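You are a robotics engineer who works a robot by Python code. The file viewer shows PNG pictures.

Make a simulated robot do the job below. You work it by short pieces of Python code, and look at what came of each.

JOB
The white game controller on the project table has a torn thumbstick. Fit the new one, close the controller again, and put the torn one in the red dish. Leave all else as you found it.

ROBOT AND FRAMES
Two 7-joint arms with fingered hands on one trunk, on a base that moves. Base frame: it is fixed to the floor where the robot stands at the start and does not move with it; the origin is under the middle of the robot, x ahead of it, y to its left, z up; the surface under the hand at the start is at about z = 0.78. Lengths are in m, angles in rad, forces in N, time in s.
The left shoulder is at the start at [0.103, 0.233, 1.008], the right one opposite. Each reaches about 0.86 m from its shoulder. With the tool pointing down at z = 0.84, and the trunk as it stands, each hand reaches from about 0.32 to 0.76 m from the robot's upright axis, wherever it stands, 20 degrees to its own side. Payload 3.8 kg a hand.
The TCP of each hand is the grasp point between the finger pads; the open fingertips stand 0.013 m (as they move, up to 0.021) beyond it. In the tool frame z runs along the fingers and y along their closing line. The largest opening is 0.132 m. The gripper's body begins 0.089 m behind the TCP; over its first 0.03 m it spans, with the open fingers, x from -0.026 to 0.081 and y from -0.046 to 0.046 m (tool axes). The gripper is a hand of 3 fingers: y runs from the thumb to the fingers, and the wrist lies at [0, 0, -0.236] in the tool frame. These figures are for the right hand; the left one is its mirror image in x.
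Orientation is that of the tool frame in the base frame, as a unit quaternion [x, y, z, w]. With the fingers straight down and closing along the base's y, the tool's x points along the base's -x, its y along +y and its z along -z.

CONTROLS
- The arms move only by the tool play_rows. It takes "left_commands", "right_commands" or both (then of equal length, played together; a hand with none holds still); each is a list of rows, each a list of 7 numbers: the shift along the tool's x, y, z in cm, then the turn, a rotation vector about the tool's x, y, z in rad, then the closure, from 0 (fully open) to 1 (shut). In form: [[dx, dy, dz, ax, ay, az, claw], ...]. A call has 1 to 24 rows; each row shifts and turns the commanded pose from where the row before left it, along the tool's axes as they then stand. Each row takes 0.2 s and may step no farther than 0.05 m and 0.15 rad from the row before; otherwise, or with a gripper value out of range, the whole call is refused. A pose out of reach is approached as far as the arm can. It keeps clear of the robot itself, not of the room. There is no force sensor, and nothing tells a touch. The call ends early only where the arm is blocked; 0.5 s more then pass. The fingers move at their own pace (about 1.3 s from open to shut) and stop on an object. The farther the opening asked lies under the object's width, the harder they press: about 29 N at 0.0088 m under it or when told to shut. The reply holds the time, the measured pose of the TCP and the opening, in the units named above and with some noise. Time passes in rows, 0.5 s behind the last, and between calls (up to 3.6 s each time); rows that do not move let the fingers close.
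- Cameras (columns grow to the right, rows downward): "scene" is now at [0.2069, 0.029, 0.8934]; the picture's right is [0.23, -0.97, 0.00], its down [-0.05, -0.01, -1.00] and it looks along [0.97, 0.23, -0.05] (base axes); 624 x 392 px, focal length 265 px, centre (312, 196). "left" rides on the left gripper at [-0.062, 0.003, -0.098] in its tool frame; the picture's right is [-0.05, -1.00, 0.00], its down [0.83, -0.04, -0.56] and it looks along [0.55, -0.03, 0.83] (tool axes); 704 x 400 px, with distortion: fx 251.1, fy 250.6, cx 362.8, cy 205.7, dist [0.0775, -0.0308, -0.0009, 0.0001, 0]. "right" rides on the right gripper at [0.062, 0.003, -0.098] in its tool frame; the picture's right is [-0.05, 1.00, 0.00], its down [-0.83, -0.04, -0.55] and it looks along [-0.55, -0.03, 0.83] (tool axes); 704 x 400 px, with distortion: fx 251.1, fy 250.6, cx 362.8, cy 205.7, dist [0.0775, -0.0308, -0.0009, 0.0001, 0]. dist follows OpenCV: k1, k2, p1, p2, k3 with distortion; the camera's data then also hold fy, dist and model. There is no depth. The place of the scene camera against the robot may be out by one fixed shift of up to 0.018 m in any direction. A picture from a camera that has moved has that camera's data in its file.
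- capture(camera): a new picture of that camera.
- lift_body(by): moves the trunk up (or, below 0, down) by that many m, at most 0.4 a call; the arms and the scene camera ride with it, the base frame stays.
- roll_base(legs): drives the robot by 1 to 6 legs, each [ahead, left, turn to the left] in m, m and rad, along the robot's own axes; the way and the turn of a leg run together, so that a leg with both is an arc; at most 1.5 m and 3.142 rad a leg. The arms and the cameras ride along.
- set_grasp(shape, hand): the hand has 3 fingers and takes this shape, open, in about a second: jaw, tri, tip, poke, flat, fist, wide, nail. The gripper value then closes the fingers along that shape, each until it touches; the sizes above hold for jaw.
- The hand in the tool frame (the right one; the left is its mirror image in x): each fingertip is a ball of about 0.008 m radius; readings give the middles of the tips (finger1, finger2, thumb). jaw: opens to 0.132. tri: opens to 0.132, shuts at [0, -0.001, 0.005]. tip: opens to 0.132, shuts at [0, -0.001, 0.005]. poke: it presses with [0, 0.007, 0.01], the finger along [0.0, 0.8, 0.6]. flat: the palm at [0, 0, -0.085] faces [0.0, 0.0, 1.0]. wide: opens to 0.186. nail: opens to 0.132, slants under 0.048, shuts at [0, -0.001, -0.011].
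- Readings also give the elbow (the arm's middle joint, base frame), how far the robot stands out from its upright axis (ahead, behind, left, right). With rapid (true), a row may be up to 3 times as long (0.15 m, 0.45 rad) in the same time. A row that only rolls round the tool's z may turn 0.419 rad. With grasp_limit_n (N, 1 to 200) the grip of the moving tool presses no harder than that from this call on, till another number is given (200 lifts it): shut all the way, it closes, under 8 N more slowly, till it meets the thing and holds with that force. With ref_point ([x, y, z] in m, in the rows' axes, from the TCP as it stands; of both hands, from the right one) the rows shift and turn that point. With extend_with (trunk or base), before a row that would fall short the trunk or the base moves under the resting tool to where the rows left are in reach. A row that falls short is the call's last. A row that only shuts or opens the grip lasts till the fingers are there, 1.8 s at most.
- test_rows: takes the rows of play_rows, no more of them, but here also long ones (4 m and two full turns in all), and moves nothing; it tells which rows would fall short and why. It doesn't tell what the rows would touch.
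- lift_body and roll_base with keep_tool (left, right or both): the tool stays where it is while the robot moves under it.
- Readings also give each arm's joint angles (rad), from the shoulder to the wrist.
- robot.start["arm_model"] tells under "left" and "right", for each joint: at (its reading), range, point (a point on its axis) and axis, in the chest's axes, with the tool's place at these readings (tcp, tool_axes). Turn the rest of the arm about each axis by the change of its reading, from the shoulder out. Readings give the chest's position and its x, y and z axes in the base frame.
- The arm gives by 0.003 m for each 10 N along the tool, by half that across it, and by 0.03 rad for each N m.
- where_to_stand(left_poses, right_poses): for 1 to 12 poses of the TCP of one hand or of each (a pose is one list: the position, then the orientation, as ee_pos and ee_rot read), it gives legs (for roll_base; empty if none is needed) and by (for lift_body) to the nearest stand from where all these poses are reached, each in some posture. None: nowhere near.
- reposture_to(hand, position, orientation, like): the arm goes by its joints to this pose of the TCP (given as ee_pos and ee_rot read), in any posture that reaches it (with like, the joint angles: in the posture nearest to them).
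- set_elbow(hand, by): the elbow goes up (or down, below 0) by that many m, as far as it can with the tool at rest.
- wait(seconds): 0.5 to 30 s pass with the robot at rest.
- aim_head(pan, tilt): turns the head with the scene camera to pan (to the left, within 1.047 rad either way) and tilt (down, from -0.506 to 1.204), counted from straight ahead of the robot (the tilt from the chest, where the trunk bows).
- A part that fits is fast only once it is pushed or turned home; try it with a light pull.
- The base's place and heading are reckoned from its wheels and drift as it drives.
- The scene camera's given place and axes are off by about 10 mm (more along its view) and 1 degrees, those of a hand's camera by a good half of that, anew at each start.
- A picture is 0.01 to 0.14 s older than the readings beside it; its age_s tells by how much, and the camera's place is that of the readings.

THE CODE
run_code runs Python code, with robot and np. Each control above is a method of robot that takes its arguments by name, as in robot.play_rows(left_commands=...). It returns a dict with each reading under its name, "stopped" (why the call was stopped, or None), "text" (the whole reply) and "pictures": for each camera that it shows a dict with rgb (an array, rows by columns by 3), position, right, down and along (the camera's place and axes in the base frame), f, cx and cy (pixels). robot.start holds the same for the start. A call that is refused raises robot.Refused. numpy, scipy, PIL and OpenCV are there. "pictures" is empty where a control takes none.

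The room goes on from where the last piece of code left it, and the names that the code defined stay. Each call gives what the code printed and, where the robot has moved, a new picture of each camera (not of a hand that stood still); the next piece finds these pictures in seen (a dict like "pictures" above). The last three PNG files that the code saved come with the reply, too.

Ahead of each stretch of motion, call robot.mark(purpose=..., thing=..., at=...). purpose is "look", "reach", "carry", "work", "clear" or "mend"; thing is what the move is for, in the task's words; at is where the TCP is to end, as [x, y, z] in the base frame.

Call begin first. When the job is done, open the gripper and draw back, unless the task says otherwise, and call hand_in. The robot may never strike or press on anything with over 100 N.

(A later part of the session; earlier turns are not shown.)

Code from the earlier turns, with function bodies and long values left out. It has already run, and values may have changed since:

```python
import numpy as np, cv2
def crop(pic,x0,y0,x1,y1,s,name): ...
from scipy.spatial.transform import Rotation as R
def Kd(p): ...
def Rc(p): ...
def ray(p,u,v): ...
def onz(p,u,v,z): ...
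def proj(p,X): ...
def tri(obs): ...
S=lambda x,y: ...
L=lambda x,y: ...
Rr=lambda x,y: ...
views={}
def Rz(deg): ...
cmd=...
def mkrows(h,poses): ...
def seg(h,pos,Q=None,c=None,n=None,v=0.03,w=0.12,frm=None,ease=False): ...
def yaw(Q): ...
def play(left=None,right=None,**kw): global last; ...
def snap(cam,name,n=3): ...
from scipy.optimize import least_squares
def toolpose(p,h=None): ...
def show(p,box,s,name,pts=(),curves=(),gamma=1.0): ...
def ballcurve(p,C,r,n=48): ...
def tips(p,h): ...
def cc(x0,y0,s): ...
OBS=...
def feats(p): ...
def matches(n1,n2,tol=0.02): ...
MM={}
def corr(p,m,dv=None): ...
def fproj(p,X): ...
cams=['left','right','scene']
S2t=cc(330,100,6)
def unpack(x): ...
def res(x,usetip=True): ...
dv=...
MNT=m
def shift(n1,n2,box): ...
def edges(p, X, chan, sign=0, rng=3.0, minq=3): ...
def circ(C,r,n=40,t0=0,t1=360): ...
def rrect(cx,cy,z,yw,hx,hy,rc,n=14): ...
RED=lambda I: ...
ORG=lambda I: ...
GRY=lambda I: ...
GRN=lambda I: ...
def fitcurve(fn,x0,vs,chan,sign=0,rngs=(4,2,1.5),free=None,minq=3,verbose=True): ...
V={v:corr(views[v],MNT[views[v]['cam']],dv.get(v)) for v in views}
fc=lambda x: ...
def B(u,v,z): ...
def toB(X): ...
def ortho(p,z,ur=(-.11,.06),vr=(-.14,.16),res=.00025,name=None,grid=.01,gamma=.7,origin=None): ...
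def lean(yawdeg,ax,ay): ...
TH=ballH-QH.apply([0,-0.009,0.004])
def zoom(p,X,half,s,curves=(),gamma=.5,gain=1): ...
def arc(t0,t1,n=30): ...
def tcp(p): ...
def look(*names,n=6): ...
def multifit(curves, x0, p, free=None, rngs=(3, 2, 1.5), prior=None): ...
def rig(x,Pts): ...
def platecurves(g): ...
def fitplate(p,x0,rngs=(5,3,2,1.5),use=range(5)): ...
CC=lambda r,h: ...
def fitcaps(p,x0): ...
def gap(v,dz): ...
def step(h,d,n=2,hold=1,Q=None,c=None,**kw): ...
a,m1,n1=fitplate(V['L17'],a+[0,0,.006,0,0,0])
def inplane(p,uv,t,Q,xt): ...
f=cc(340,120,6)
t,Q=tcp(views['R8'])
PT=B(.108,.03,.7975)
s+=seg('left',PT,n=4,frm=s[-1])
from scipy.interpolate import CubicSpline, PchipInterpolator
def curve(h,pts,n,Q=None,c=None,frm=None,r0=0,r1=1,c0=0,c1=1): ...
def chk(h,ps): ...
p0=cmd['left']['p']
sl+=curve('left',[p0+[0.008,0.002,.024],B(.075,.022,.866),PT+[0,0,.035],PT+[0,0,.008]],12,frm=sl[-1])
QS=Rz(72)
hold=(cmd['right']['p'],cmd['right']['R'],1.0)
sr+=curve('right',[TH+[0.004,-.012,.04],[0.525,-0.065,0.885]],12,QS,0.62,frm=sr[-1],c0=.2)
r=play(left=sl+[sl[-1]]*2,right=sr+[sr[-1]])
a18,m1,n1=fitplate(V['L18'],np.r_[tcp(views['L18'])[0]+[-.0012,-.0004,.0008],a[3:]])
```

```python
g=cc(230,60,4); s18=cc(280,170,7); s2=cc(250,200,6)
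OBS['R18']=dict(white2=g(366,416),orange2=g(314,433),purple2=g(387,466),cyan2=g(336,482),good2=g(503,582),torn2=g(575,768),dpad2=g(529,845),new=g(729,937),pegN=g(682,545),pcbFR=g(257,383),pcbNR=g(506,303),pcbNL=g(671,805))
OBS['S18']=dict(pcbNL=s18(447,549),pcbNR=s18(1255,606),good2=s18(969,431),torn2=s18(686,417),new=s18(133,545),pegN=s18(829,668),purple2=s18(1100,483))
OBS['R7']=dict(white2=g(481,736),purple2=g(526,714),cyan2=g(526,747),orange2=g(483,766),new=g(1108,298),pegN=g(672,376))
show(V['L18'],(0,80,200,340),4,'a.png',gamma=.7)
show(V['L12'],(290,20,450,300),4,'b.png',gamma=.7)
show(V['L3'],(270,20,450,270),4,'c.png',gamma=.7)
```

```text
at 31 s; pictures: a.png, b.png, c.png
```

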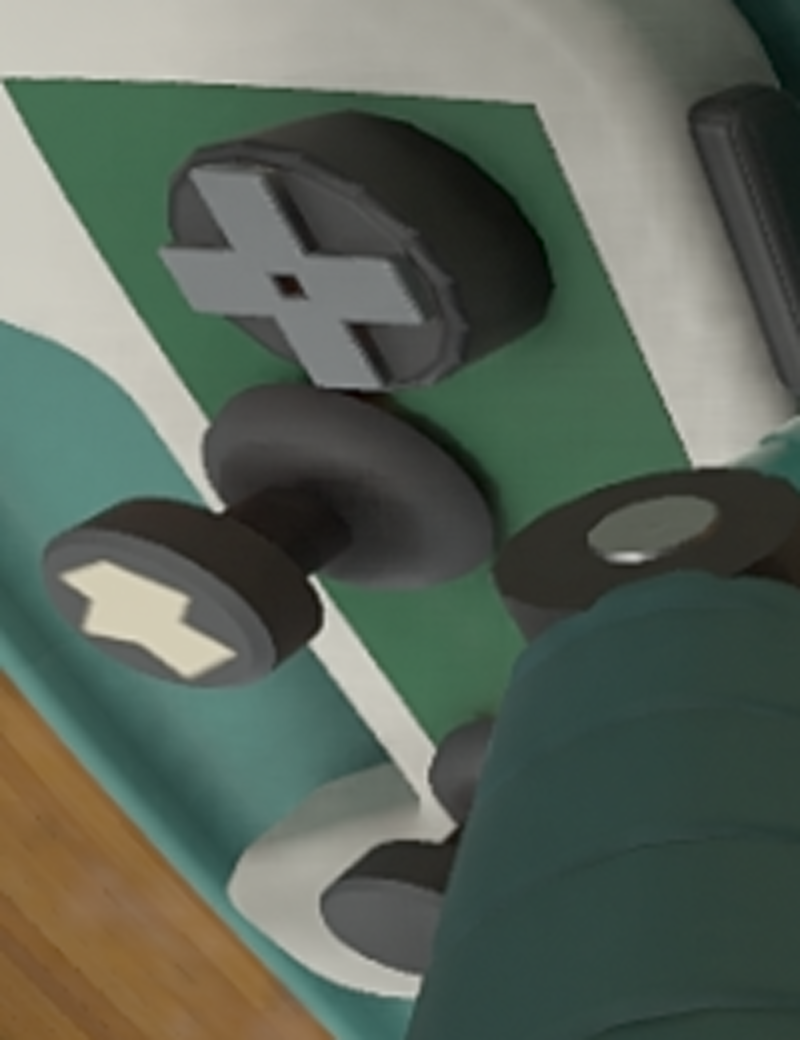

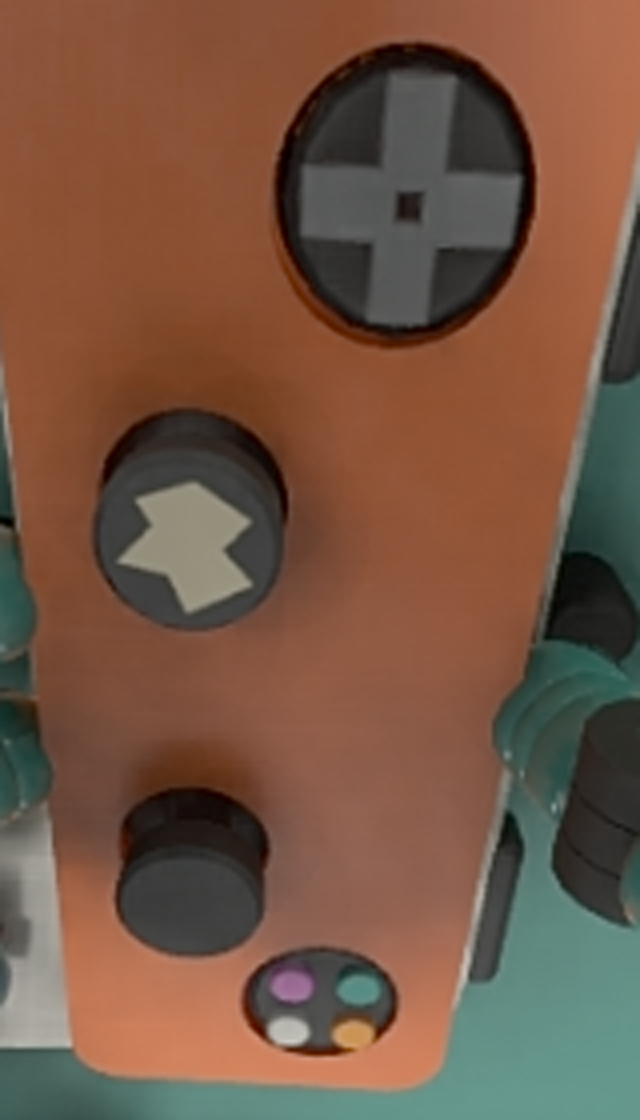

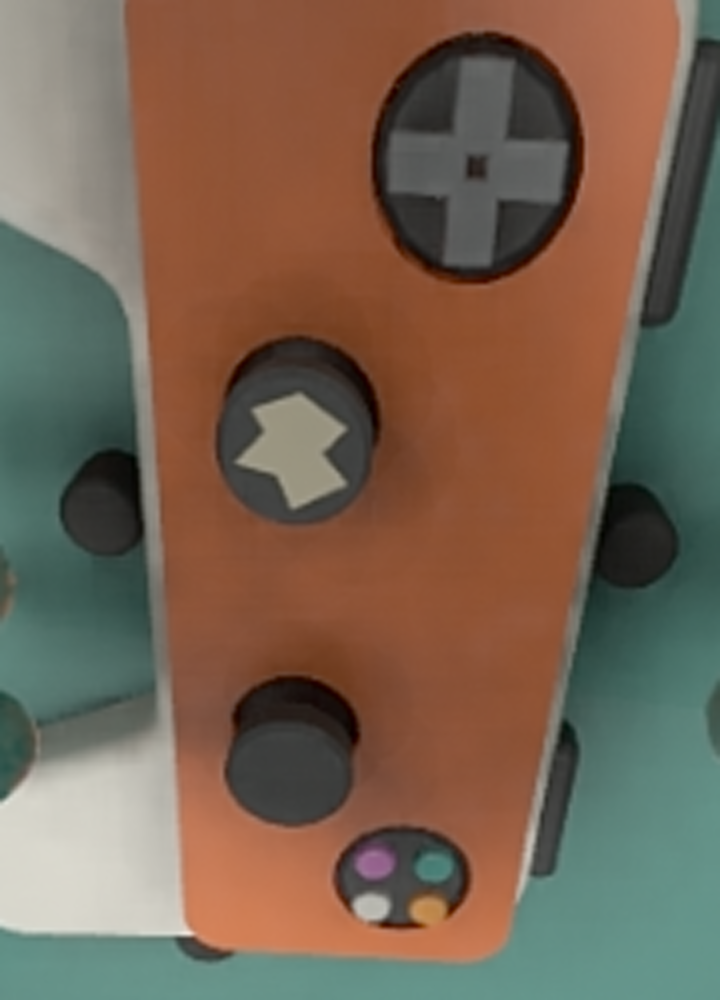

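```python
k=cc(0,80,4); l12=cc(290,20,4); l3=cc(270,20,4); s4=cc(320,170,8)
OBS['L18']=dict(pcbNL=k(3,77),pcbFL=k(536,104),dpad2=k(289,286),torn2=k(148,616))
OBS['L12']=dict(dpad2=l12(408,207),torn2=l12(188,543),good2=l12(190,901),purple2=l12(291,985),cyan2=l12(358,988),white2=l12(288,1030),orange2=l12(353,1033))
OBS['L3']=dict(dpad=l3(476,166),torn=l3(294,445),good=l3(289,771),purple=l3(374,862),cyan=l3(434,865),white=l3(371,906),orange=l3(429,909),pegN=l3(102,515),pegF=l3(637,549))
tipobs=[('S2','left',0,S2t(264,432)),('S2','left',1,S2t(398,430)),('S2','left',2,S2t(343,452)),
        ('S4','left',0,s4(553,589)),('S4','left',1,s4(729,598)),('S18','right',1,s18(1062,203)),('S18','right',0,s18(1237,210))]
OBS['S4']=dict(dpad=s4(298,476),purple=s4(940,508),white=s4(1019,513),pegN=s4(628,718))
def BA(verbose=True):
    global MNT,dv,PTS
    vn=list(OBS.keys())+[v for v in {t[0] for t in tipobs} if v not in OBS]
    names={};X0=[];obs=[]
    for v,o in OBS.items():
        for k_,uv in o.items():
            ws=[w for w in OBS if k_ in OBS[w]]
            if len(ws)<2: continue
            if k_ not in names: names[k_]=len(X0); X0.append(tri([(corr(views[w],MNT[views[w]['cam']]),*OBS[w][k_]) for w in ws])[0])
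            obs.append((v,names[k_],uv,0.35 if v[0]!='S' else 0.5))
    for (n1,n2),ms in MM.items():
        for u1,u2,X in ms:
            if X[2]<0.79 and X[2]>0.74 or X[2]<0.03:
                i=len(X0); X0.append(X); obs+=[(n1,i,u1,.6),(n2,i,u2,.6)]
    nv=len(vn); byv={v:[o for o in obs if o[0]==v] for v in vn}
    def un(x): return {c:x[6*i:6*i+6] for i,c in enumerate(cams)},{v:x[18+6*i:24+6*i] for i,v in enumerate(vn)},x[18+6*nv:].reshape(-1,3)
    def res(x):
        m,d_,X=un(x); out=[]
        q={v:corr(views[v],m[views[v]['cam']],d_[v]) for v in vn}
        for v in vn:
            o=byv[v]
            if o: out.append(((fproj(q[v],X[[k_[1] for k_ in o]])-np.array([k_[2] for k_ in o]))/np.array([k_[3] for k_ in o])[:,None]).ravel())
            out.append(d_[v]/np.array([.0007]*3+[.0018]*3))
        for c in cams: out.append(m[c]/(np.array([.004,.004,.008,.008,.008,.008]) if c!='scene' else np.array([.012,.012,.018,.015,.015,.015])))
        for v,h,i,uv in tipobs: out.append((fproj(q[v],tips(views[v],h)[i])[0]-uv)/1.0)
        for v,i,uv in handtips:
            p=views[v]; t,Q=tcp(p); out.append((fproj(corr(p,m[p['cam']]),t+Q.apply(p['read'][p['cam']+'_fingertips'][i]))[0]-uv)/2.0)
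        for k_ in names:
            if k_+'2' in names: out.append((X[names[k_]]-X[names[k_+'2']])/[.0007,.0007,.0001])
        for a_,b_ in (('good','torn'),('pcbNL','pcbNR'),('purple','orange'),('purple','white')):
            out.append([(X[names[a_],2]-X[names[b_],2])/.0002])
        return np.concatenate(out)
    sol=least_squares(res,np.r_[np.concatenate([MNT[c] for c in cams]),np.zeros(6*nv),np.ravel(X0)],loss='soft_l1',x_scale=0.001,max_nfev=40)
    m,dv,X=un(sol.x); sd=np.sqrt(np.diag(np.linalg.inv(sol.jac.T@sol.jac))); PTS={k_:X[i] for k_,i in names.items()}
    print('cost',sol.cost,len(sol.fun))
    for i,c in enumerate(cams): print(c,m[c],sd[6*i:6*i+6])
    for k_,i in names.items(): print(k_,X[i],toB(X[i]))
    for v in vn: print(v,dv[v]*1e3)
    print('table',np.median(X[len(names):,2][X[len(names):,2]>.7]))
    return m
handtips=[]
M2=BA()
ims=[]
for v,box in (('R18',(260,140,480,260)),('L11',(230,130,490,250)),('R0b',(170,140,560,250))):
    p=corr(views[v],M2[views[v]['cam']]); t,Q=tcp(views[v]); h=p['cam']
    ims.append(show(p,box,4 if v=='R0b' else 6,v+'.png',gamma=.7,curves=[ballcurve(p,t+Q.apply(c),.008) for c in p['read'][h+'_fingertips']]))
```

```text
cost 125.86308744709578 563
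left [ 0.0014  0.0031 -0.0071 -0.0007 -0.0034 -0.0083] [0.0008 0.0008 0.001  0.0027 0.0025 0.0032]
right [ 0.002  -0.0036 -0.012  -0.0025  0.0069 -0.0016] [0.0013 0.0011 0.0012 0.0042 0.0047 0.0034]
scene [ 0.0058  0.0139 -0.0162  0.0052  0.0158 -0.0083] [0.0025 0.0029 0.0018 0.0089 0.0073 0.0046]
dpad [0.5613 0.0378 0.8258] [0.0088 0.0538 0.8258]
purple [ 0.5501 -0.0627  0.8267] [ 0.0039 -0.0472  0.8267]
white [ 0.5495 -0.0727  0.8267] [ 0.0039 -0.0572  0.8267]
cyan [ 0.5601 -0.0632  0.8269] [ 0.0139 -0.0471  0.8269]
orange [ 0.5595 -0.0734  0.8267] [ 0.0139 -0.0572  0.8267]
good [ 0.5377 -0.0377  0.8359] [-0.0101 -0.0229  0.8359]
torn [0.5407 0.0103 0.8362] [-0.0101  0.0251  0.8362]
new [0.529  0.1122 0.8089] [-0.0281  0.1261  0.8089]
pegL [0.525  0.0778 0.7978] [-0.0299  0.0915  0.7978]
pegF [ 0.5923 -0.0169  0.8022] [0.0431 0.0011 0.8022]
pegN [ 0.5063 -0.0117  0.8014] [-0.043   0.001   0.8014]
white2 [ 0.5495 -0.0727  0.8267] [ 0.0039 -0.0572  0.8267]
orange2 [ 0.5594 -0.0731  0.8267] [ 0.0138 -0.057   0.8267]
purple2 [ 0.5501 -0.0627  0.8267] [ 0.0038 -0.0472  0.8267]
cyan2 [ 0.56   -0.0632  0.8269] [ 0.0137 -0.0471  0.8269]
good2 [ 0.5375 -0.0377  0.8359] [-0.0103 -0.023   0.8359]
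torn2 [0.5403 0.0105 0.8362] [-0.0105  0.0253  0.8362]
dpad2 [0.5612 0.0383 0.8258] [0.0086 0.0544 0.8258]
pcbNR [ 0.5213 -0.0785  0.8122] [-0.0239 -0.0647  0.8122]
pcbNL [0.5291 0.0532 0.8122] [-0.0243  0.0672  0.8122]
L0 [-0.0624 -0.4886 -1.0478  0.6817  0.149  -1.5484]
L1 [-0.9354  0.8764  0.6441  0.1675 -0.0486 -2.0396]
L2 [-0.4123  0.0883  0.2947  0.0427  0.4113  2.5942]
R0 [-0.5549 -0.0298  0.3531  0.5819  0.3333 -0.3633]
S0 [ 0.0443  0.0135 -0.0113 -0.348  -0.1421  0.0501]
R18 [ 0.1374 -0.2692  0.168  -0.1961  0.0476  1.0654]
S18 [-0.0974  0.0884 -0.0958  0.1308  0.2089  0.0105]
R7 [ 1.3806  0.5542 -0.1801 -0.3025 -0.3688 -0.7374]
L18 [ 0.4442 -0.1599 -1.7923  0.3245 -0.7594  0.6122]
L12 [ 0.0039 -0.0631  0.8234 -0.7399 -0.0784 -0.8997]
L3 [ 0.5003  0.1713  0.0223  0.2302 -0.0872  2.3607]
S4 [ 0.0491  0.071   0.1074  0.0895 -0.3739  0.0548]
S2 [-0.0121 -0.2021 -0.0301  0.0307  0.1978 -0.2582]
table 0.7819791147992321
at 31 s; pictures: R18.png, L11.png, R0b.png
```

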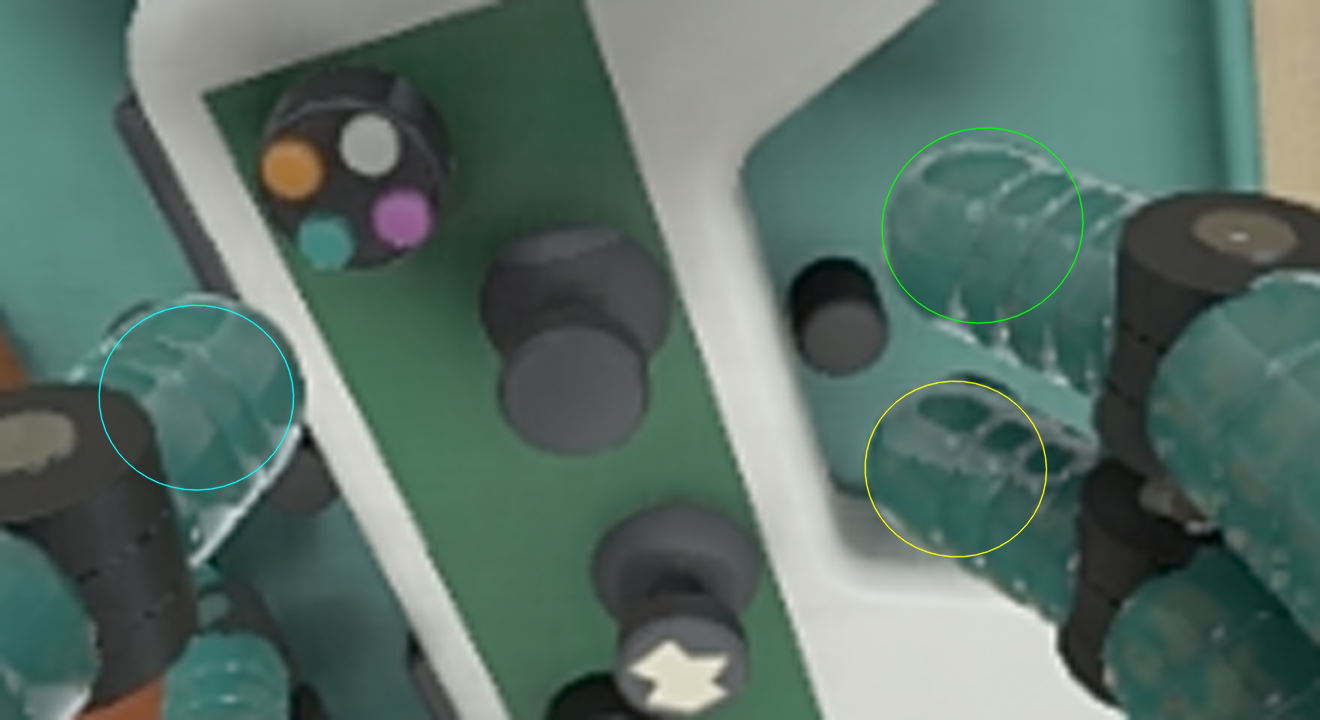

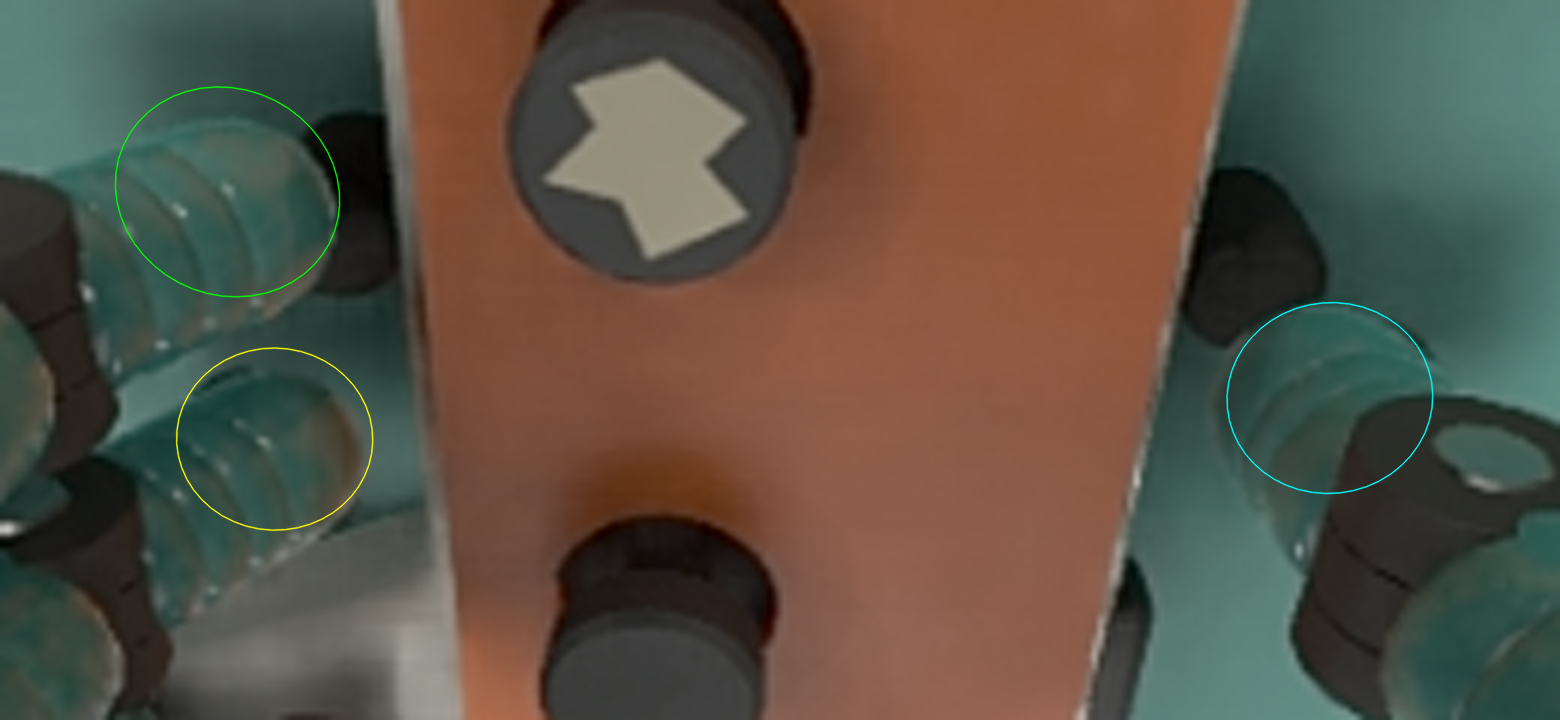

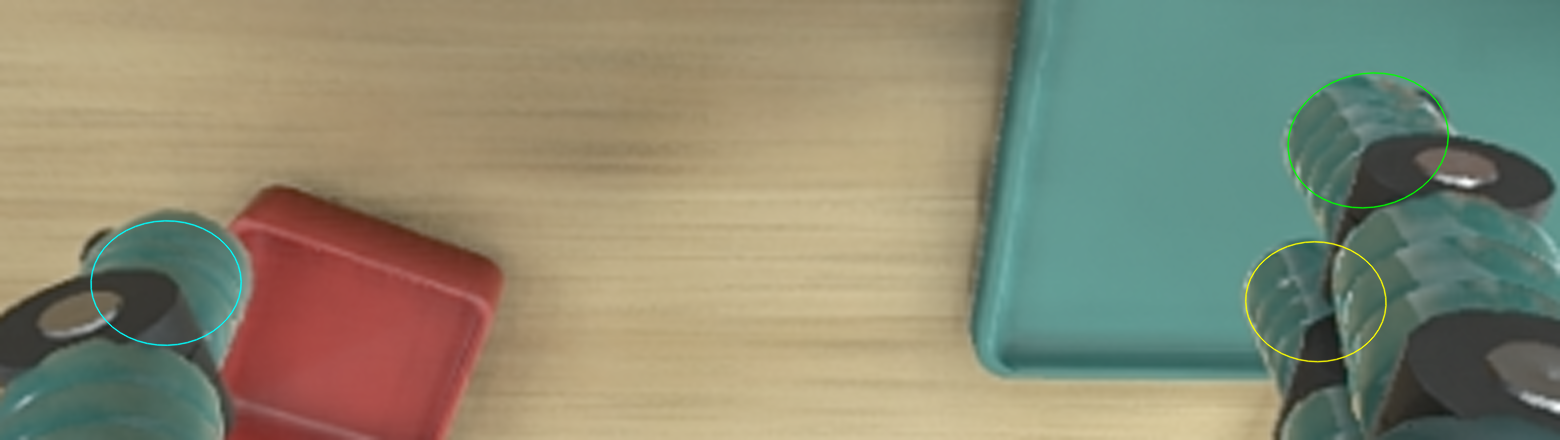

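```python
MNT_old=MNT; MNT=M2
s=seg('left',np.r_[PT[:2],0.7988],n=3); s+=[s[-1]]
r=play(left=s); print(r['left_fingertips']); look('L19')
robot.mark(purpose='clear',thing="the controller's faceplate",at=[float(PT[0]),float(PT[1]),0.83])
s=seg('left',cmd['left']['p'],None,0.48,n=1)
r=play(left=s); look('L20',n=8)
a20,m1,n1=fitplate(V['L20'],np.r_[tcp(views['L20'])[0]+[-.0012,-.0004,-.002],a[3:]]); print('plate',a20,'in hand',(a20[:3]-tcp(views['L20'])[0])*1e3,np.degrees(a20[3:]),m1)
a19,m1,n1=fitplate(V['L19'],np.r_[tcp(views['L19'])[0]+[-.0012,-.0004,.001],a[3:]]); print('plate',a19,'in hand',(a19[:3]-tcp(views['L19'])[0])*1e3,np.degrees(a19[3:]),m1)
PLATE_TRAY=(cmd['left']['p'].copy(),cmd['left']['R'])
```

```text
left t 32.5 cmd [0.6589 0.0079 0.7988] meas [0.6579 0.0078 0.8009] rpy [ 0.17 -0.16 86.6 ] open 0.0522 stopped None
[[-0.0122, 0.0343, 0.0052], [0.0126, 0.0347, 0.0055], [-0.0006, -0.0342, 0.0045]]
L19 tcp [0.6568 0.0085 0.8018] [ 0.14 -0.13 86.5 ]
left t 33.9 cmd [0.6589 0.0079 0.7988] meas [0.6589 0.0076 0.8027] rpy [ 0.08 -0.08 86.76] open 0.0706 stopped None
L20 tcp [0.6575 0.0101 0.8016] [ 0.14 -0.02 86.62]
plate [ 0.6577  0.0088  0.7991  0.0013 -0.0032 -0.0573] in hand [ 0.1984 -1.2974 -2.5182] [ 0.0749 -0.1856 -3.2854] 0.10143890298949922
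plate [ 0.6561  0.0077  0.8018 -0.0015 -0.0039 -0.0594] in hand [-0.7111 -0.78   -0.0505] [-0.0878 -0.2231 -3.4027] 0.10031867458513427
at 34 s; pictures: scene, left
```

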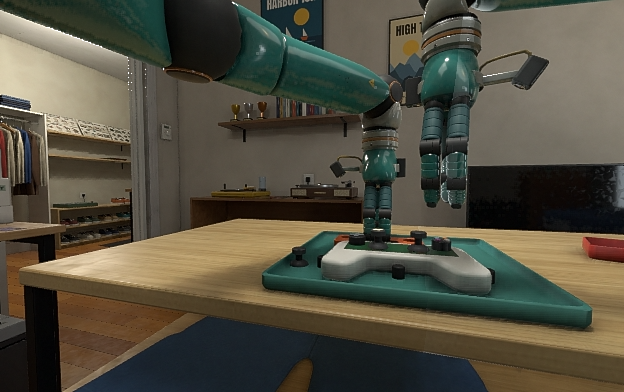

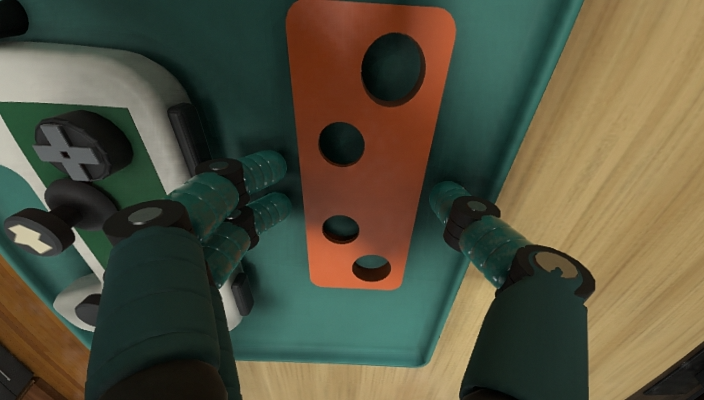

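```python
def handballs(h,p,Q,c):
    yt=max(0.002,(1-c)*0.066+0.008*min(1,(1-c)*8)); out=[]
    def cap(a,b,r0,r1,n=5):
        for t in np.linspace(0,1,n): out.append([*(np.array(a)*(1-t)+np.array(b)*t),r0*(1-t)+r1*t])
    for x in (.012,-.012):
        j=[(x,yt,.005),(x,yt+.014,-.012),(x,.033+.55*yt,-.041),(x,.033,-.091)]
        cap(j[0],j[1],.008,.011);cap(j[1],j[2],.011,.012);cap(j[2],j[3],.012,.012,7)
    j=[(0,-yt,.004),(0,-yt-.013,-.017),(0,-.039-.55*yt,-.043),(0,-.024,-.089)]
    cap(j[0],j[1],.009,.012);cap(j[1],j[2],.012,.014);cap(j[2],j[3],.014,.015,7)
    for y in(.014,-.014): cap((0,y,-.115),(0,y,-.25),.033,.036,8)
    out+= [[.07,0,-.108,.024],[-.042,0,-.125,.024]]
    o=np.array(out); 
    if h=='left': o[:,0]*=-1
    return np.c_[p+Q.apply(o[:,:3]),o[:,3]]
def dist(A,B_): 
    D=np.linalg.norm(A[:,None,:3]-B_[None,:,:3],axis=2)-A[:,None,3]-B_[None,:,3]; i,j=np.unravel_index(D.argmin(),D.shape); return round(D.min(),4),toB(A[i,:3]).round(3)
def cyl(A,C,r,ztop):
    dr=np.maximum(np.linalg.norm(A[:,:2]-C[:2],axis=1)-r,0); dz=np.maximum(A[:,2]-ztop,0); return round((np.hypot(dr,dz)-A[:,3]).min(),4)
def obst(A): return dict(dpad=cyl(A,PTS['dpad2'],.0115,.826),torn=cyl(A,PTS['torn2'],.0095,.836),good=cyl(A,PTS['good2'],.0095,.836),new=cyl(A,PTS['new'],.0095,.809),zmin=round((A[:,2]-A[:,3]).min(),4))
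QLH=lean(0,-38,0); ballL=B(-.042,.063,.8125+.008); TL=ballL-QLH.apply([0,.002,.005]); print(TL,toB(TL))
QS=Rz(70); TS=np.r_[PTS['torn2'][:2],.8358]-QS.apply([0,.002,0]); print(TS)
for c_ in (.7,.85): print(dist(handballs('left',TL,QLH,1),handballs('right',TS,QS,c_)),obst(handballs('right',TS,QS,c_)))
print(obst(handballs('left',TL,QLH,1)))
sl=seg('left',cmd['left']['p']+[0,0,.022],n=2)
sl+=curve('left',[[.65,.02,.86],[.58,.075,.878],TL+[.003,.012,.04],TL+[0,.004,.016]],17,QLH,1.0,frm=sl[-1],r0=.08,r1=.92,c0=0,c1=.35)
sr=[(cmd['right']['p'],cmd['right']['R'],cmd['right']['c'])]*12+seg('right',TS+[0,-.004,.028],QS,.70,n=7,ease=True)
chk('left',sl)
w=0.07
for i,(a_,b_) in enumerate(zip(sl,sr)):
    if i>2: w=max(w-.0066,0)
    A=handballs('left',a_[0],a_[1],1-w/.132); print(i,a_[0],dist(A,handballs('right',*b_))[0],obst(A))
print(robot.test_rows(left_commands=mkrows('left',sl),right_commands=mkrows('right',sr))['text'])
```

```text
[0.5113 0.0516 0.8257] [-0.042   0.0645  0.8257]
[0.5421 0.0098 0.8358]
(np.float64(-0.0136), array([-0.042,  0.059,  0.884])) {'dpad': np.float64(0.0188), 'torn': np.float64(0.011), 'good': np.float64(0.0304), 'new': np.float64(0.0677), 'zmin': np.float64(0.8228)}
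(np.float64(-0.0142), array([-0.042,  0.059,  0.884])) {'dpad': np.float64(0.0146), 'torn': np.float64(0.0014), 'good': np.float64(0.0279), 'new': np.float64(0.0699), 'zmin': np.float64(0.8228)}
{'dpad': np.float64(0.0201), 'torn': np.float64(0.0249), 'good': np.float64(0.0706), 'new': np.float64(0.0146), 'zmin': np.float64(0.8125)}
left 19 max step cm 2.18 rad 0.117
0 [0.6589 0.0079 0.8098] 0.0532 {'dpad': np.float64(0.0216), 'torn': np.float64(0.0411), 'good': np.float64(0.0529), 'new': np.float64(0.0957), 'zmin': np.float64(0.7968)}
1 [0.6589 0.0079 0.8208] 0.0534 {'dpad': np.float64(0.0224), 'torn': np.float64(0.0414), 'good': np.float64(0.0532), 'new': np.float64(0.0976), 'zmin': np.float64(0.8078)}
2 [0.6585 0.009  0.8292] 0.054 {'dpad': np.float64(0.0244), 'torn': np.float64(0.0411), 'good': np.float64(0.0537), 'new': np.float64(0.0987), 'zmin': np.float64(0.8162)}
3 [0.6572 0.0111 0.8393] 0.0519 {'dpad': np.float64(0.0299), 'torn': np.float64(0.0434), 'good': np.float64(0.0593), 'new': np.float64(0.0993), 'zmin': np.float64(0.8251)}
4 [0.6547 0.0143 0.8498] 0.0513 {'dpad': np.float64(0.0366), 'torn': np.float64(0.0466), 'good': np.float64(0.0667), 'new': np.float64(0.0991), 'zmin': np.float64(0.8339)}
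5 [0.6511 0.0187 0.8584] 0.0467 {'dpad': np.float64(0.0402), 'torn': np.float64(0.0506), 'good': np.float64(0.0744), 'new': np.float64(0.0987), 'zmin': np.float64(0.8409)}
6 [0.6455 0.0255 0.8638] 0.0382 {'dpad': np.float64(0.0408), 'torn': np.float64(0.0538), 'good': np.float64(0.0819), 'new': np.float64(0.0957), 'zmin': np.float64(0.8451)}
7 [0.6349 0.0375 0.8688] 0.0345 {'dpad': np.float64(0.0399), 'torn': np.float64(0.0572), 'good': np.float64(0.0895), 'new': np.float64(0.0887), 'zmin': np.float64(0.8491)}
8 [0.6204 0.0522 0.873 ] 0.0403 {'dpad': np.float64(0.0385), 'torn': np.float64(0.0596), 'good': np.float64(0.0959), 'new': np.float64(0.0798), 'zmin': np.float64(0.8529)}
9 [0.6036 0.0658 0.8762] 0.0546 {'dpad': np.float64(0.0403), 'torn': np.float64(0.0615), 'good': np.float64(0.1024), 'new': np.float64(0.0701), 'zmin': np.float64(0.8559)}
10 [0.5866 0.0741 0.8778] 0.0702 {'dpad': np.float64(0.0431), 'torn': np.float64(0.0624), 'good': np.float64(0.1056), 'new': np.float64(0.064), 'zmin': np.float64(0.8578)}
11 [0.5701 0.0746 0.8777] 0.0817 {'dpad': np.float64(0.0431), 'torn': np.float64(0.0577), 'good': np.float64(0.0998), 'new': np.float64(0.0622), 'zmin': np.float64(0.8594)}
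12 [0.5502 0.0725 0.8758] 0.0728 {'dpad': np.float64(0.0427), 'torn': np.float64(0.0517), 'good': np.float64(0.0947), 'new': np.float64(0.0594), 'zmin': np.float64(0.8602)}
13 [0.5317 0.0693 0.8728] 0.0621 {'dpad': np.float64(0.0406), 'torn': np.float64(0.0486), 'good': np.float64(0.0911), 'new': np.float64(0.0553), 'zmin': np.float64(0.8582)}
14 [0.5188 0.066  0.869 ] 0.0477 {'dpad': np.float64(0.0401), 'torn': np.float64(0.0465), 'good': np.float64(0.088), 'new': np.float64(0.0515), 'zmin': np.float64(0.8547)}
15 [0.5139 0.0631 0.8648] 0.0302 {'dpad': np.float64(0.0378), 'torn': np.float64(0.0427), 'good': np.float64(0.085), 'new': np.float64(0.0481), 'zmin': np.float64(0.8509)}
16 [0.5123 0.0603 0.8576] 0.0153 {'dpad': np.float64(0.0324), 'torn': np.float64(0.0366), 'good': np.float64(0.081), 'new': np.float64(0.0423), 'zmin': np.float64(0.8441)}
17 [0.5115 0.0577 0.849 ] 0.0029 {'dpad': np.float64(0.0269), 'torn': np.float64(0.0313), 'good': np.float64(0.0771), 'new': np.float64(0.035), 'zmin': np.float64(0.8358)}
18 [0.5113 0.0556 0.8417] -0.0062 {'dpad': np.float64(0.0232), 'torn': np.float64(0.0286), 'good': np.float64(0.0747), 'new': np.float64(0.0285), 'zmin': np.float64(0.8285)}
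every row is in reach
left fingertips at the last pose, as now bent (base frame): [[0.525, 0.087, 0.811], [0.501, 0.088, 0.811], [0.508, 0.019, 0.866]]
right fingertips at the last pose, as now bent (base frame): [[0.507, 0.007, 0.857], [0.515, 0.029, 0.858], [0.574, -0.005, 0.859]]
at 34 s; pictures: scene
```

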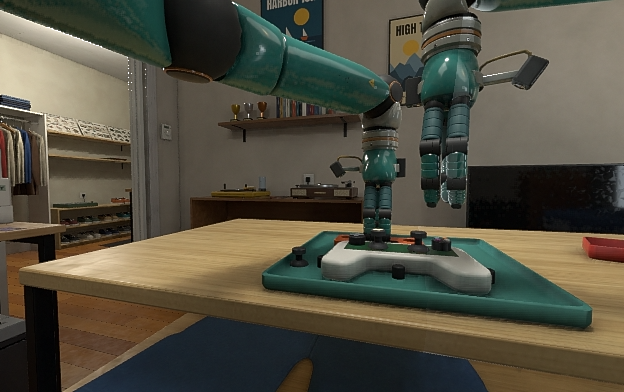

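```python
for yw_ in (100,105,110,115,120):
  for ln in (38,42):
    QLH=lean(0,-ln,0); ballL=B(-.042,.063,.8125+.008); TL=ballL-QLH.apply([0,.002,.005])
    QS=Rz(yw_); TS=np.r_[PTS['torn2'][:2],.8358]-QS.apply([0,.002,0])
    print(yw_,ln,[dist(handballs('left',TL,QLH,1),handballs('right',TS,QS,c_)) for c_ in(.72,.88)],{k:float(v) for k,v in obst(handballs('right',TS,QS,.72)).items()},obst(handballs('left',TL,QLH,1))['new'])
```

```text
100 38 [(np.float64(0.009), array([-0.042,  0.059,  0.884])), (np.float64(0.0065), array([-0.042,  0.059,  0.884]))] {'dpad': 0.0048, 'torn': 0.0098, 'good': 0.02, 'new': 0.0806, 'zmin': 0.8228} 0.0146
100 42 [(np.float64(0.0131), array([-0.042,  0.064,  0.884])), (np.float64(0.0108), array([-0.042,  0.064,  0.884]))] {'dpad': 0.0048, 'torn': 0.0098, 'good': 0.02, 'new': 0.0806, 'zmin': 0.8228} 0.0113
105 38 [(np.float64(0.0124), array([-0.042,  0.059,  0.884])), (np.float64(0.0099), array([-0.042,  0.059,  0.884]))] {'dpad': 0.0026, 'torn': 0.0098, 'good': 0.0176, 'new': 0.0829, 'zmin': 0.8228} 0.0146
105 42 [(np.float64(0.0155), array([-0.042,  0.062,  0.83 ])), (np.float64(0.0139), array([-0.042,  0.064,  0.842]))] {'dpad': 0.0026, 'torn': 0.0098, 'good': 0.0176, 'new': 0.0829, 'zmin': 0.8228} 0.0113
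110 38 [(np.float64(0.0146), array([-0.042,  0.124,  0.925])), (np.float64(0.0132), array([-0.042,  0.059,  0.884]))] {'dpad': 0.0005, 'torn': 0.0098, 'good': 0.0153, 'new': 0.0839, 'zmin': 0.8228} 0.0146
110 42 [(np.float64(0.0178), array([-0.042,  0.062,  0.83 ])), (np.float64(0.0158), array([-0.042,  0.063,  0.836]))] {'dpad': 0.0005, 'torn': 0.0098, 'good': 0.0153, 'new': 0.0839, 'zmin': 0.8228} 0.0113
115 38 [(np.float64(0.0151), array([-0.042,  0.124,  0.925])), (np.float64(0.0151), array([-0.042,  0.124,  0.925]))] {'dpad': -0.0013, 'torn': 0.0098, 'good': 0.0127, 'new': 0.0815, 'zmin': 0.8228} 0.0146
115 42 [(np.float64(0.0202), array([-0.042,  0.062,  0.83 ])), (np.float64(0.0175), array([-0.042,  0.062,  0.83 ]))] {'dpad': -0.0013, 'torn': 0.0098, 'good': 0.0127, 'new': 0.0815, 'zmin': 0.8228} 0.0113
120 38 [(np.float64(0.0161), array([-0.042,  0.124,  0.925])), (np.float64(0.0161), array([-0.042,  0.124,  0.925]))] {'dpad': -0.0026, 'torn': 0.0098, 'good': 0.0101, 'new': 0.0791, 'zmin': 0.8228} 0.0146
120 42 [(np.float64(0.0225), array([-0.042,  0.062,  0.83 ])), (np.float64(0.0189), array([-0.042,  0.062,  0.83 ]))] {'dpad': -0.0026, 'torn': 0.0098, 'good': 0.0101, 'new': 0.0791, 'zmin': 0.8228} 0.0113
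at 34 s; pictures: none, as the robot has not moved
```

```python
QLH=lean(0,-41,0); TL=ballL-QLH.apply([0,.002,.005])
QS=Rz(103); TS=np.r_[PTS['torn2'][:2],.8358]-QS.apply([0,.002,0])
sl=seg('left',cmd['left']['p']+[0,0,.022],n=2)
sl+=curve('left',[[.65,.02,.86],[.58,.078,.878],TL+[.003,.014,.04],TL+[0,.004,.013]],17,QLH,1.0,frm=sl[-1],r0=.08,r1=.92,c0=0,c1=.3)
sr=[(cmd['right']['p'],cmd['right']['R'],cmd['right']['c'])]*11+seg('right',TS+[0,-.006,.028],QS,.70,n=8,ease=True)
chk('left',sl);chk('right',sr)
w=0.07; ds=[]
for i,(a_,b_) in enumerate(zip(sl,sr)):
    if i>2: w=max(w-.006,0)
    ds.append(dist(handballs('left',a_[0],a_[1],1-w/.132),handballs('right',*b_))[0])
print(np.array(ds)); assert min(ds)>.01
robot.mark(purpose='reach',thing="the controller's body, to hold it down, and the torn thumbstick",at=[float(x) for x in TL])
r=play(left=sl+[sl[-1]],right=sr+[sr[-1]])
look('L21','R21','S21',n=8)
print(r['right_joint angles'],r['left_joint angles'],r['left_fingertips'],r['right_fingertips'])
p=V['R21']; t,Q=tcp(views['R21'])
show(p,(250,60,480,300),5,'a.png',gamma=.7,curves=[ballcurve(p,t+Q.apply(c),.008) for c in r['right_fingertips']]+[fproj(p,circ(PTS[k_],.0088)) for k_ in('torn2','good2')])
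show(V['S21'],(260,120,480,290),6,'b.png',gamma=.7)
```

```text
left 19 max step cm 2.23 rad 0.119
right 19 max step cm 1.16 rad 0.083
[0.0532 0.0534 0.054  0.0517 0.0511 0.0459 0.0379 0.0356 0.0439 0.0602
 0.0768 0.0806 0.0662 0.0568 0.0504 0.0456 0.0385 0.0315 0.0248]
left t 38.2 cmd [0.5113 0.0558 0.8386] meas [0.5097 0.0561 0.8386] rpy [-41.12   0.2   -3.38] open 0.0 stopped None
right t 38.2 cmd [0.5422 0.0049 0.8638] meas [0.5433 0.0052 0.8629] rpy [  0.09   0.07 103.07] open 0.041 stopped None
L21 tcp [0.509  0.0573 0.8393] [-40.99   0.03  -3.42]
R21 tcp [0.5403 0.0047 0.8622] [  0.09   0.15 103.04]
[2.119, 0.646, -1.162, 1.419, -1.531, 1.742, 1.021] [1.717, 1.21, -1.037, 1.845, -1.157, 1.049, -0.712] [[-0.0123, 0.0037, 0.0042], [0.012, 0.0028, 0.004], [0.0004, 0.0008, 0.0024]] [[0.0125, 0.028, 0.0045], [-0.0117, 0.0278, 0.0047], [-0.0005, -0.029, 0.0049]]
at 45 s; pictures: scene, right, left, a.png, b.png
```

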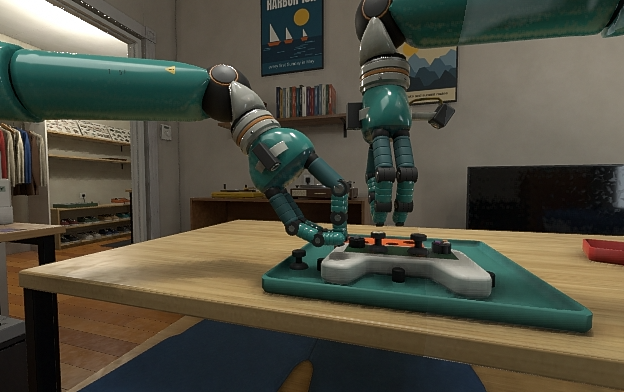

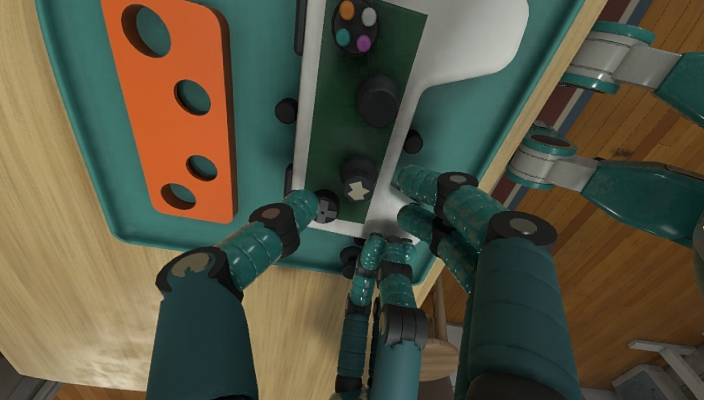

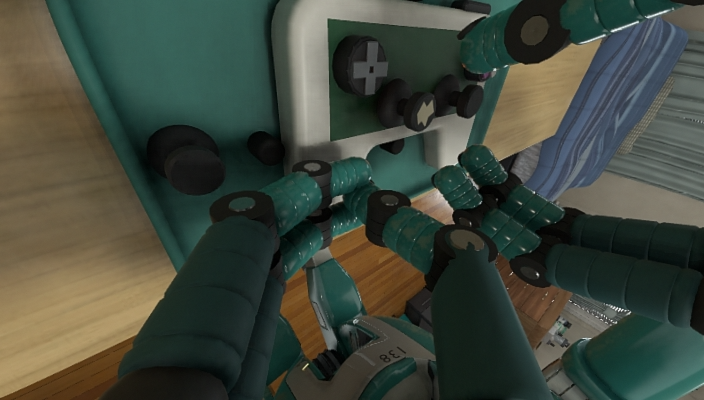

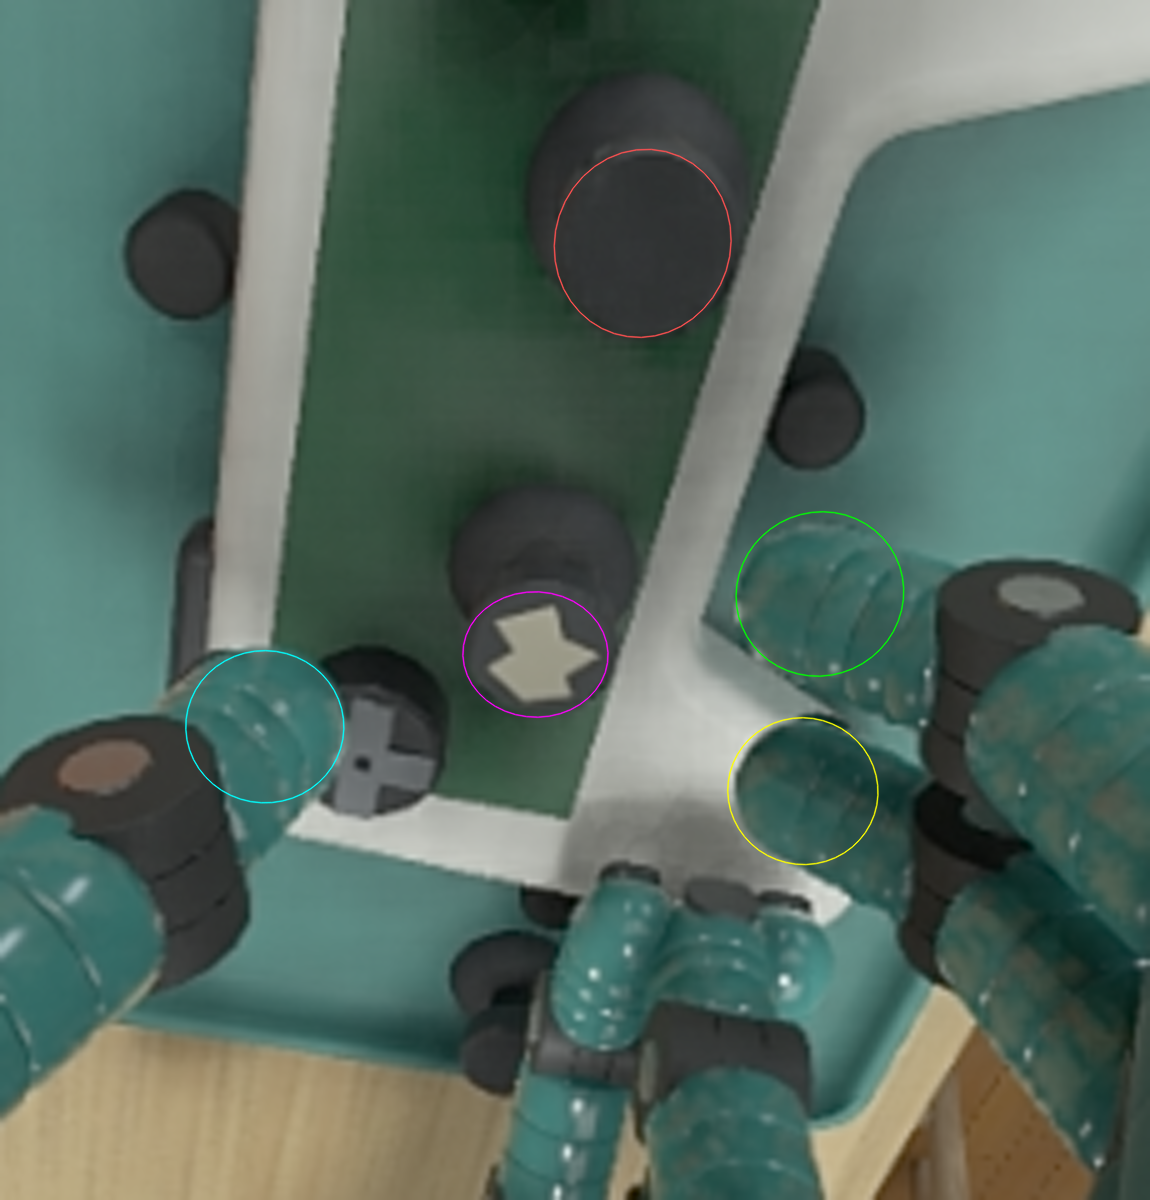

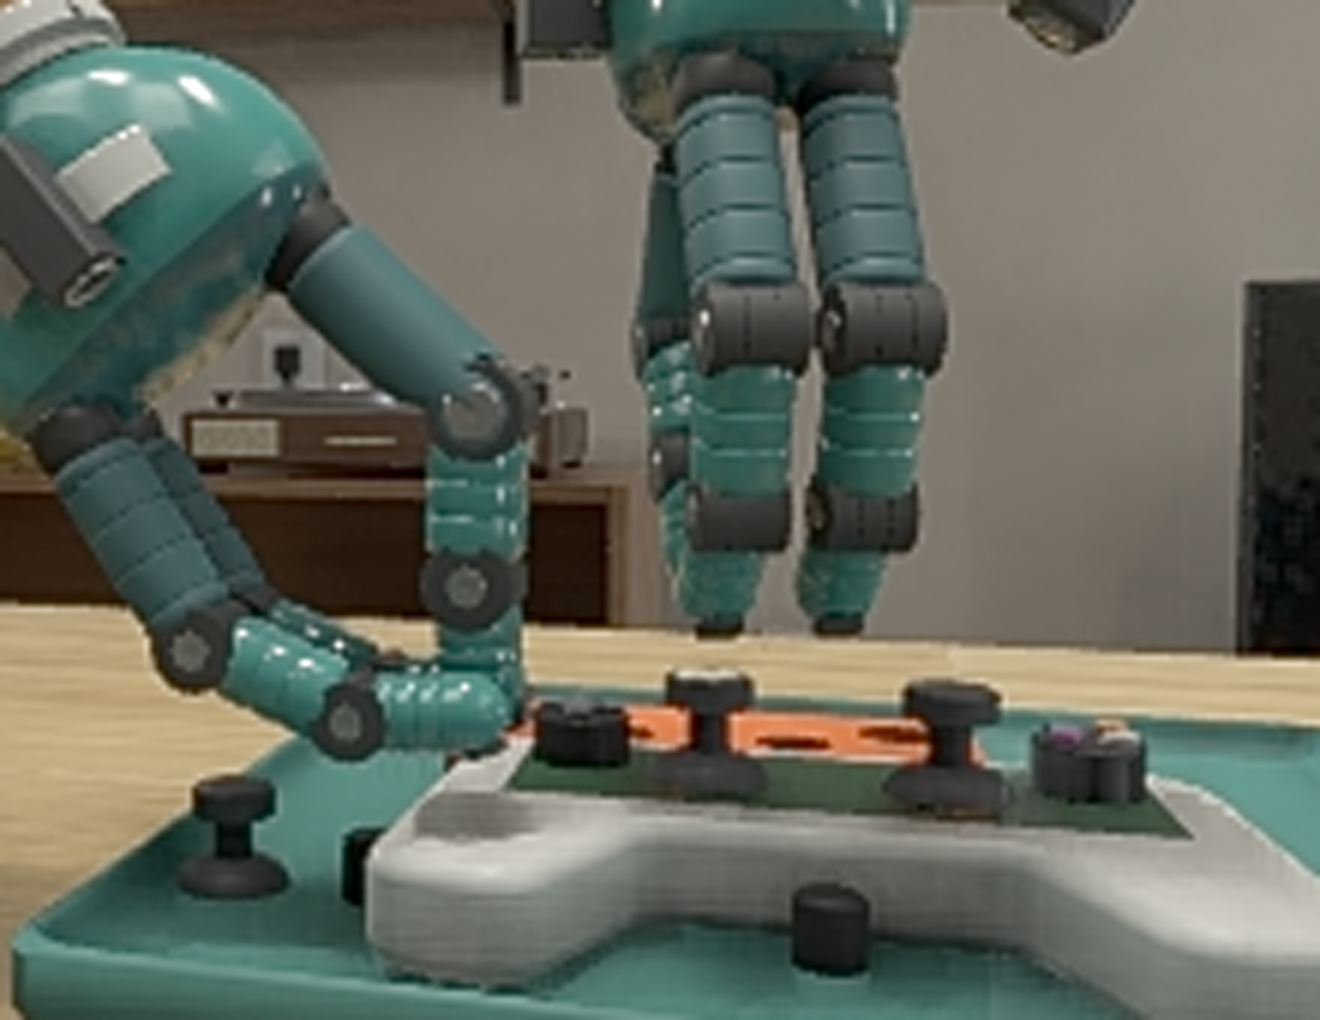

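```python
p=V['R21']; t,Q=tcp(views['R21'])
cpT=fitcurve(arc(10,170),[*PTS['torn2'][:2],.8352,.0095],[p],GRN,free=[0,1],rngs=(3,2,1.5),minq=2)
star=onz(p,*cc(250,60,5)(541,655),.836); print(star,cpT,t)
capw=np.r_[(star[:2]+cpT[:2])/2,0]
TS=cmd['right']['p']+(capw-t)-QS.apply([0,.002,0]); TS[2]=.8358; print(TS)
QLH=lean(0,-35,0); ballL=B(-.041,.061,.8125+.008); TL=ballL-QLH.apply([0,.003,.004])
print(dist(handballs('left',TL,QLH,1),handballs('right',TS,QS,.72)))
robot.mark(purpose='reach',thing="the torn thumbstick",at=[float(x) for x in TS])
sl=seg('left',TL+[0,0,.003],QLH,n=3); sl+=seg('left',TL+[0,0,-.007],n=3,frm=sl[-1])
sr=seg('right',TS,c=.74,n=6,ease=True)
r=play(left=sl+[sl[-1]],right=sr+[sr[-1]])
look('L22','R22','S22',n=5)
print(r['left_fingertips'],r['right_fingertips'],[toB(x) for x in tips(views['L22'],'left')])
p=V['R22']; t,Q=tcp(views['R22'])
star=onz(p,*fproj(p,PTS['torn2'])[0],.836)
show(p,(250,60,480,300),5,'a.png',gamma=.7,curves=[ballcurve(p,t+Q.apply(c),.008) for c in r['right_fingertips']]+[fproj(p,circ(t+Q.apply([0,.002,0])*[1,1,0]+[0,0,.836-t[2]],.0088))])
show(V['S22'],(280,160,460,290),7,'b.png',gamma=.7)
```

```text
n 22 med 0.276 [0.5391 0.0098 0.8352 0.0095]
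[0.5396 0.0103 0.836 ] [0.5391 0.0098 0.8352 0.0095] [0.5403 0.0047 0.8622]
[0.5432 0.0107 0.8358]
(np.float64(0.0052), array([-0.041,  0.053,  0.884]))
left t 46.2 cmd [0.512  0.0479 0.8185] meas [0.5121 0.049  0.8232] rpy [-35.27  -0.32  -3.27] open 0.0 stopped None
right t 46.2 cmd [0.5432 0.0107 0.8358] meas [0.5433 0.0114 0.8347] rpy [  0.09   0.07 103.07] open 0.0351 stopped None
L22 tcp [0.5125 0.0496 0.8234] [-35.1   -0.37  -3.33]
R22 tcp [0.5428 0.0105 0.8355] [  0.01   0.16 102.98]
[[-0.0126, 0.0019, 0.0042], [0.0122, 0.0014, 0.0036], [-0.0004, -0.0019, 0.0023]] [[0.0125, 0.0254, 0.0053], [-0.0125, 0.0253, 0.0049], [-0.0006, -0.0261, 0.0042]] [array([-0.0284,  0.0612,  0.8187]), array([-0.0532,  0.061 ,  0.8194]), array([-0.0406,  0.0591,  0.8224])]
at 49 s; pictures: scene, right, left, a.png, b.png
```

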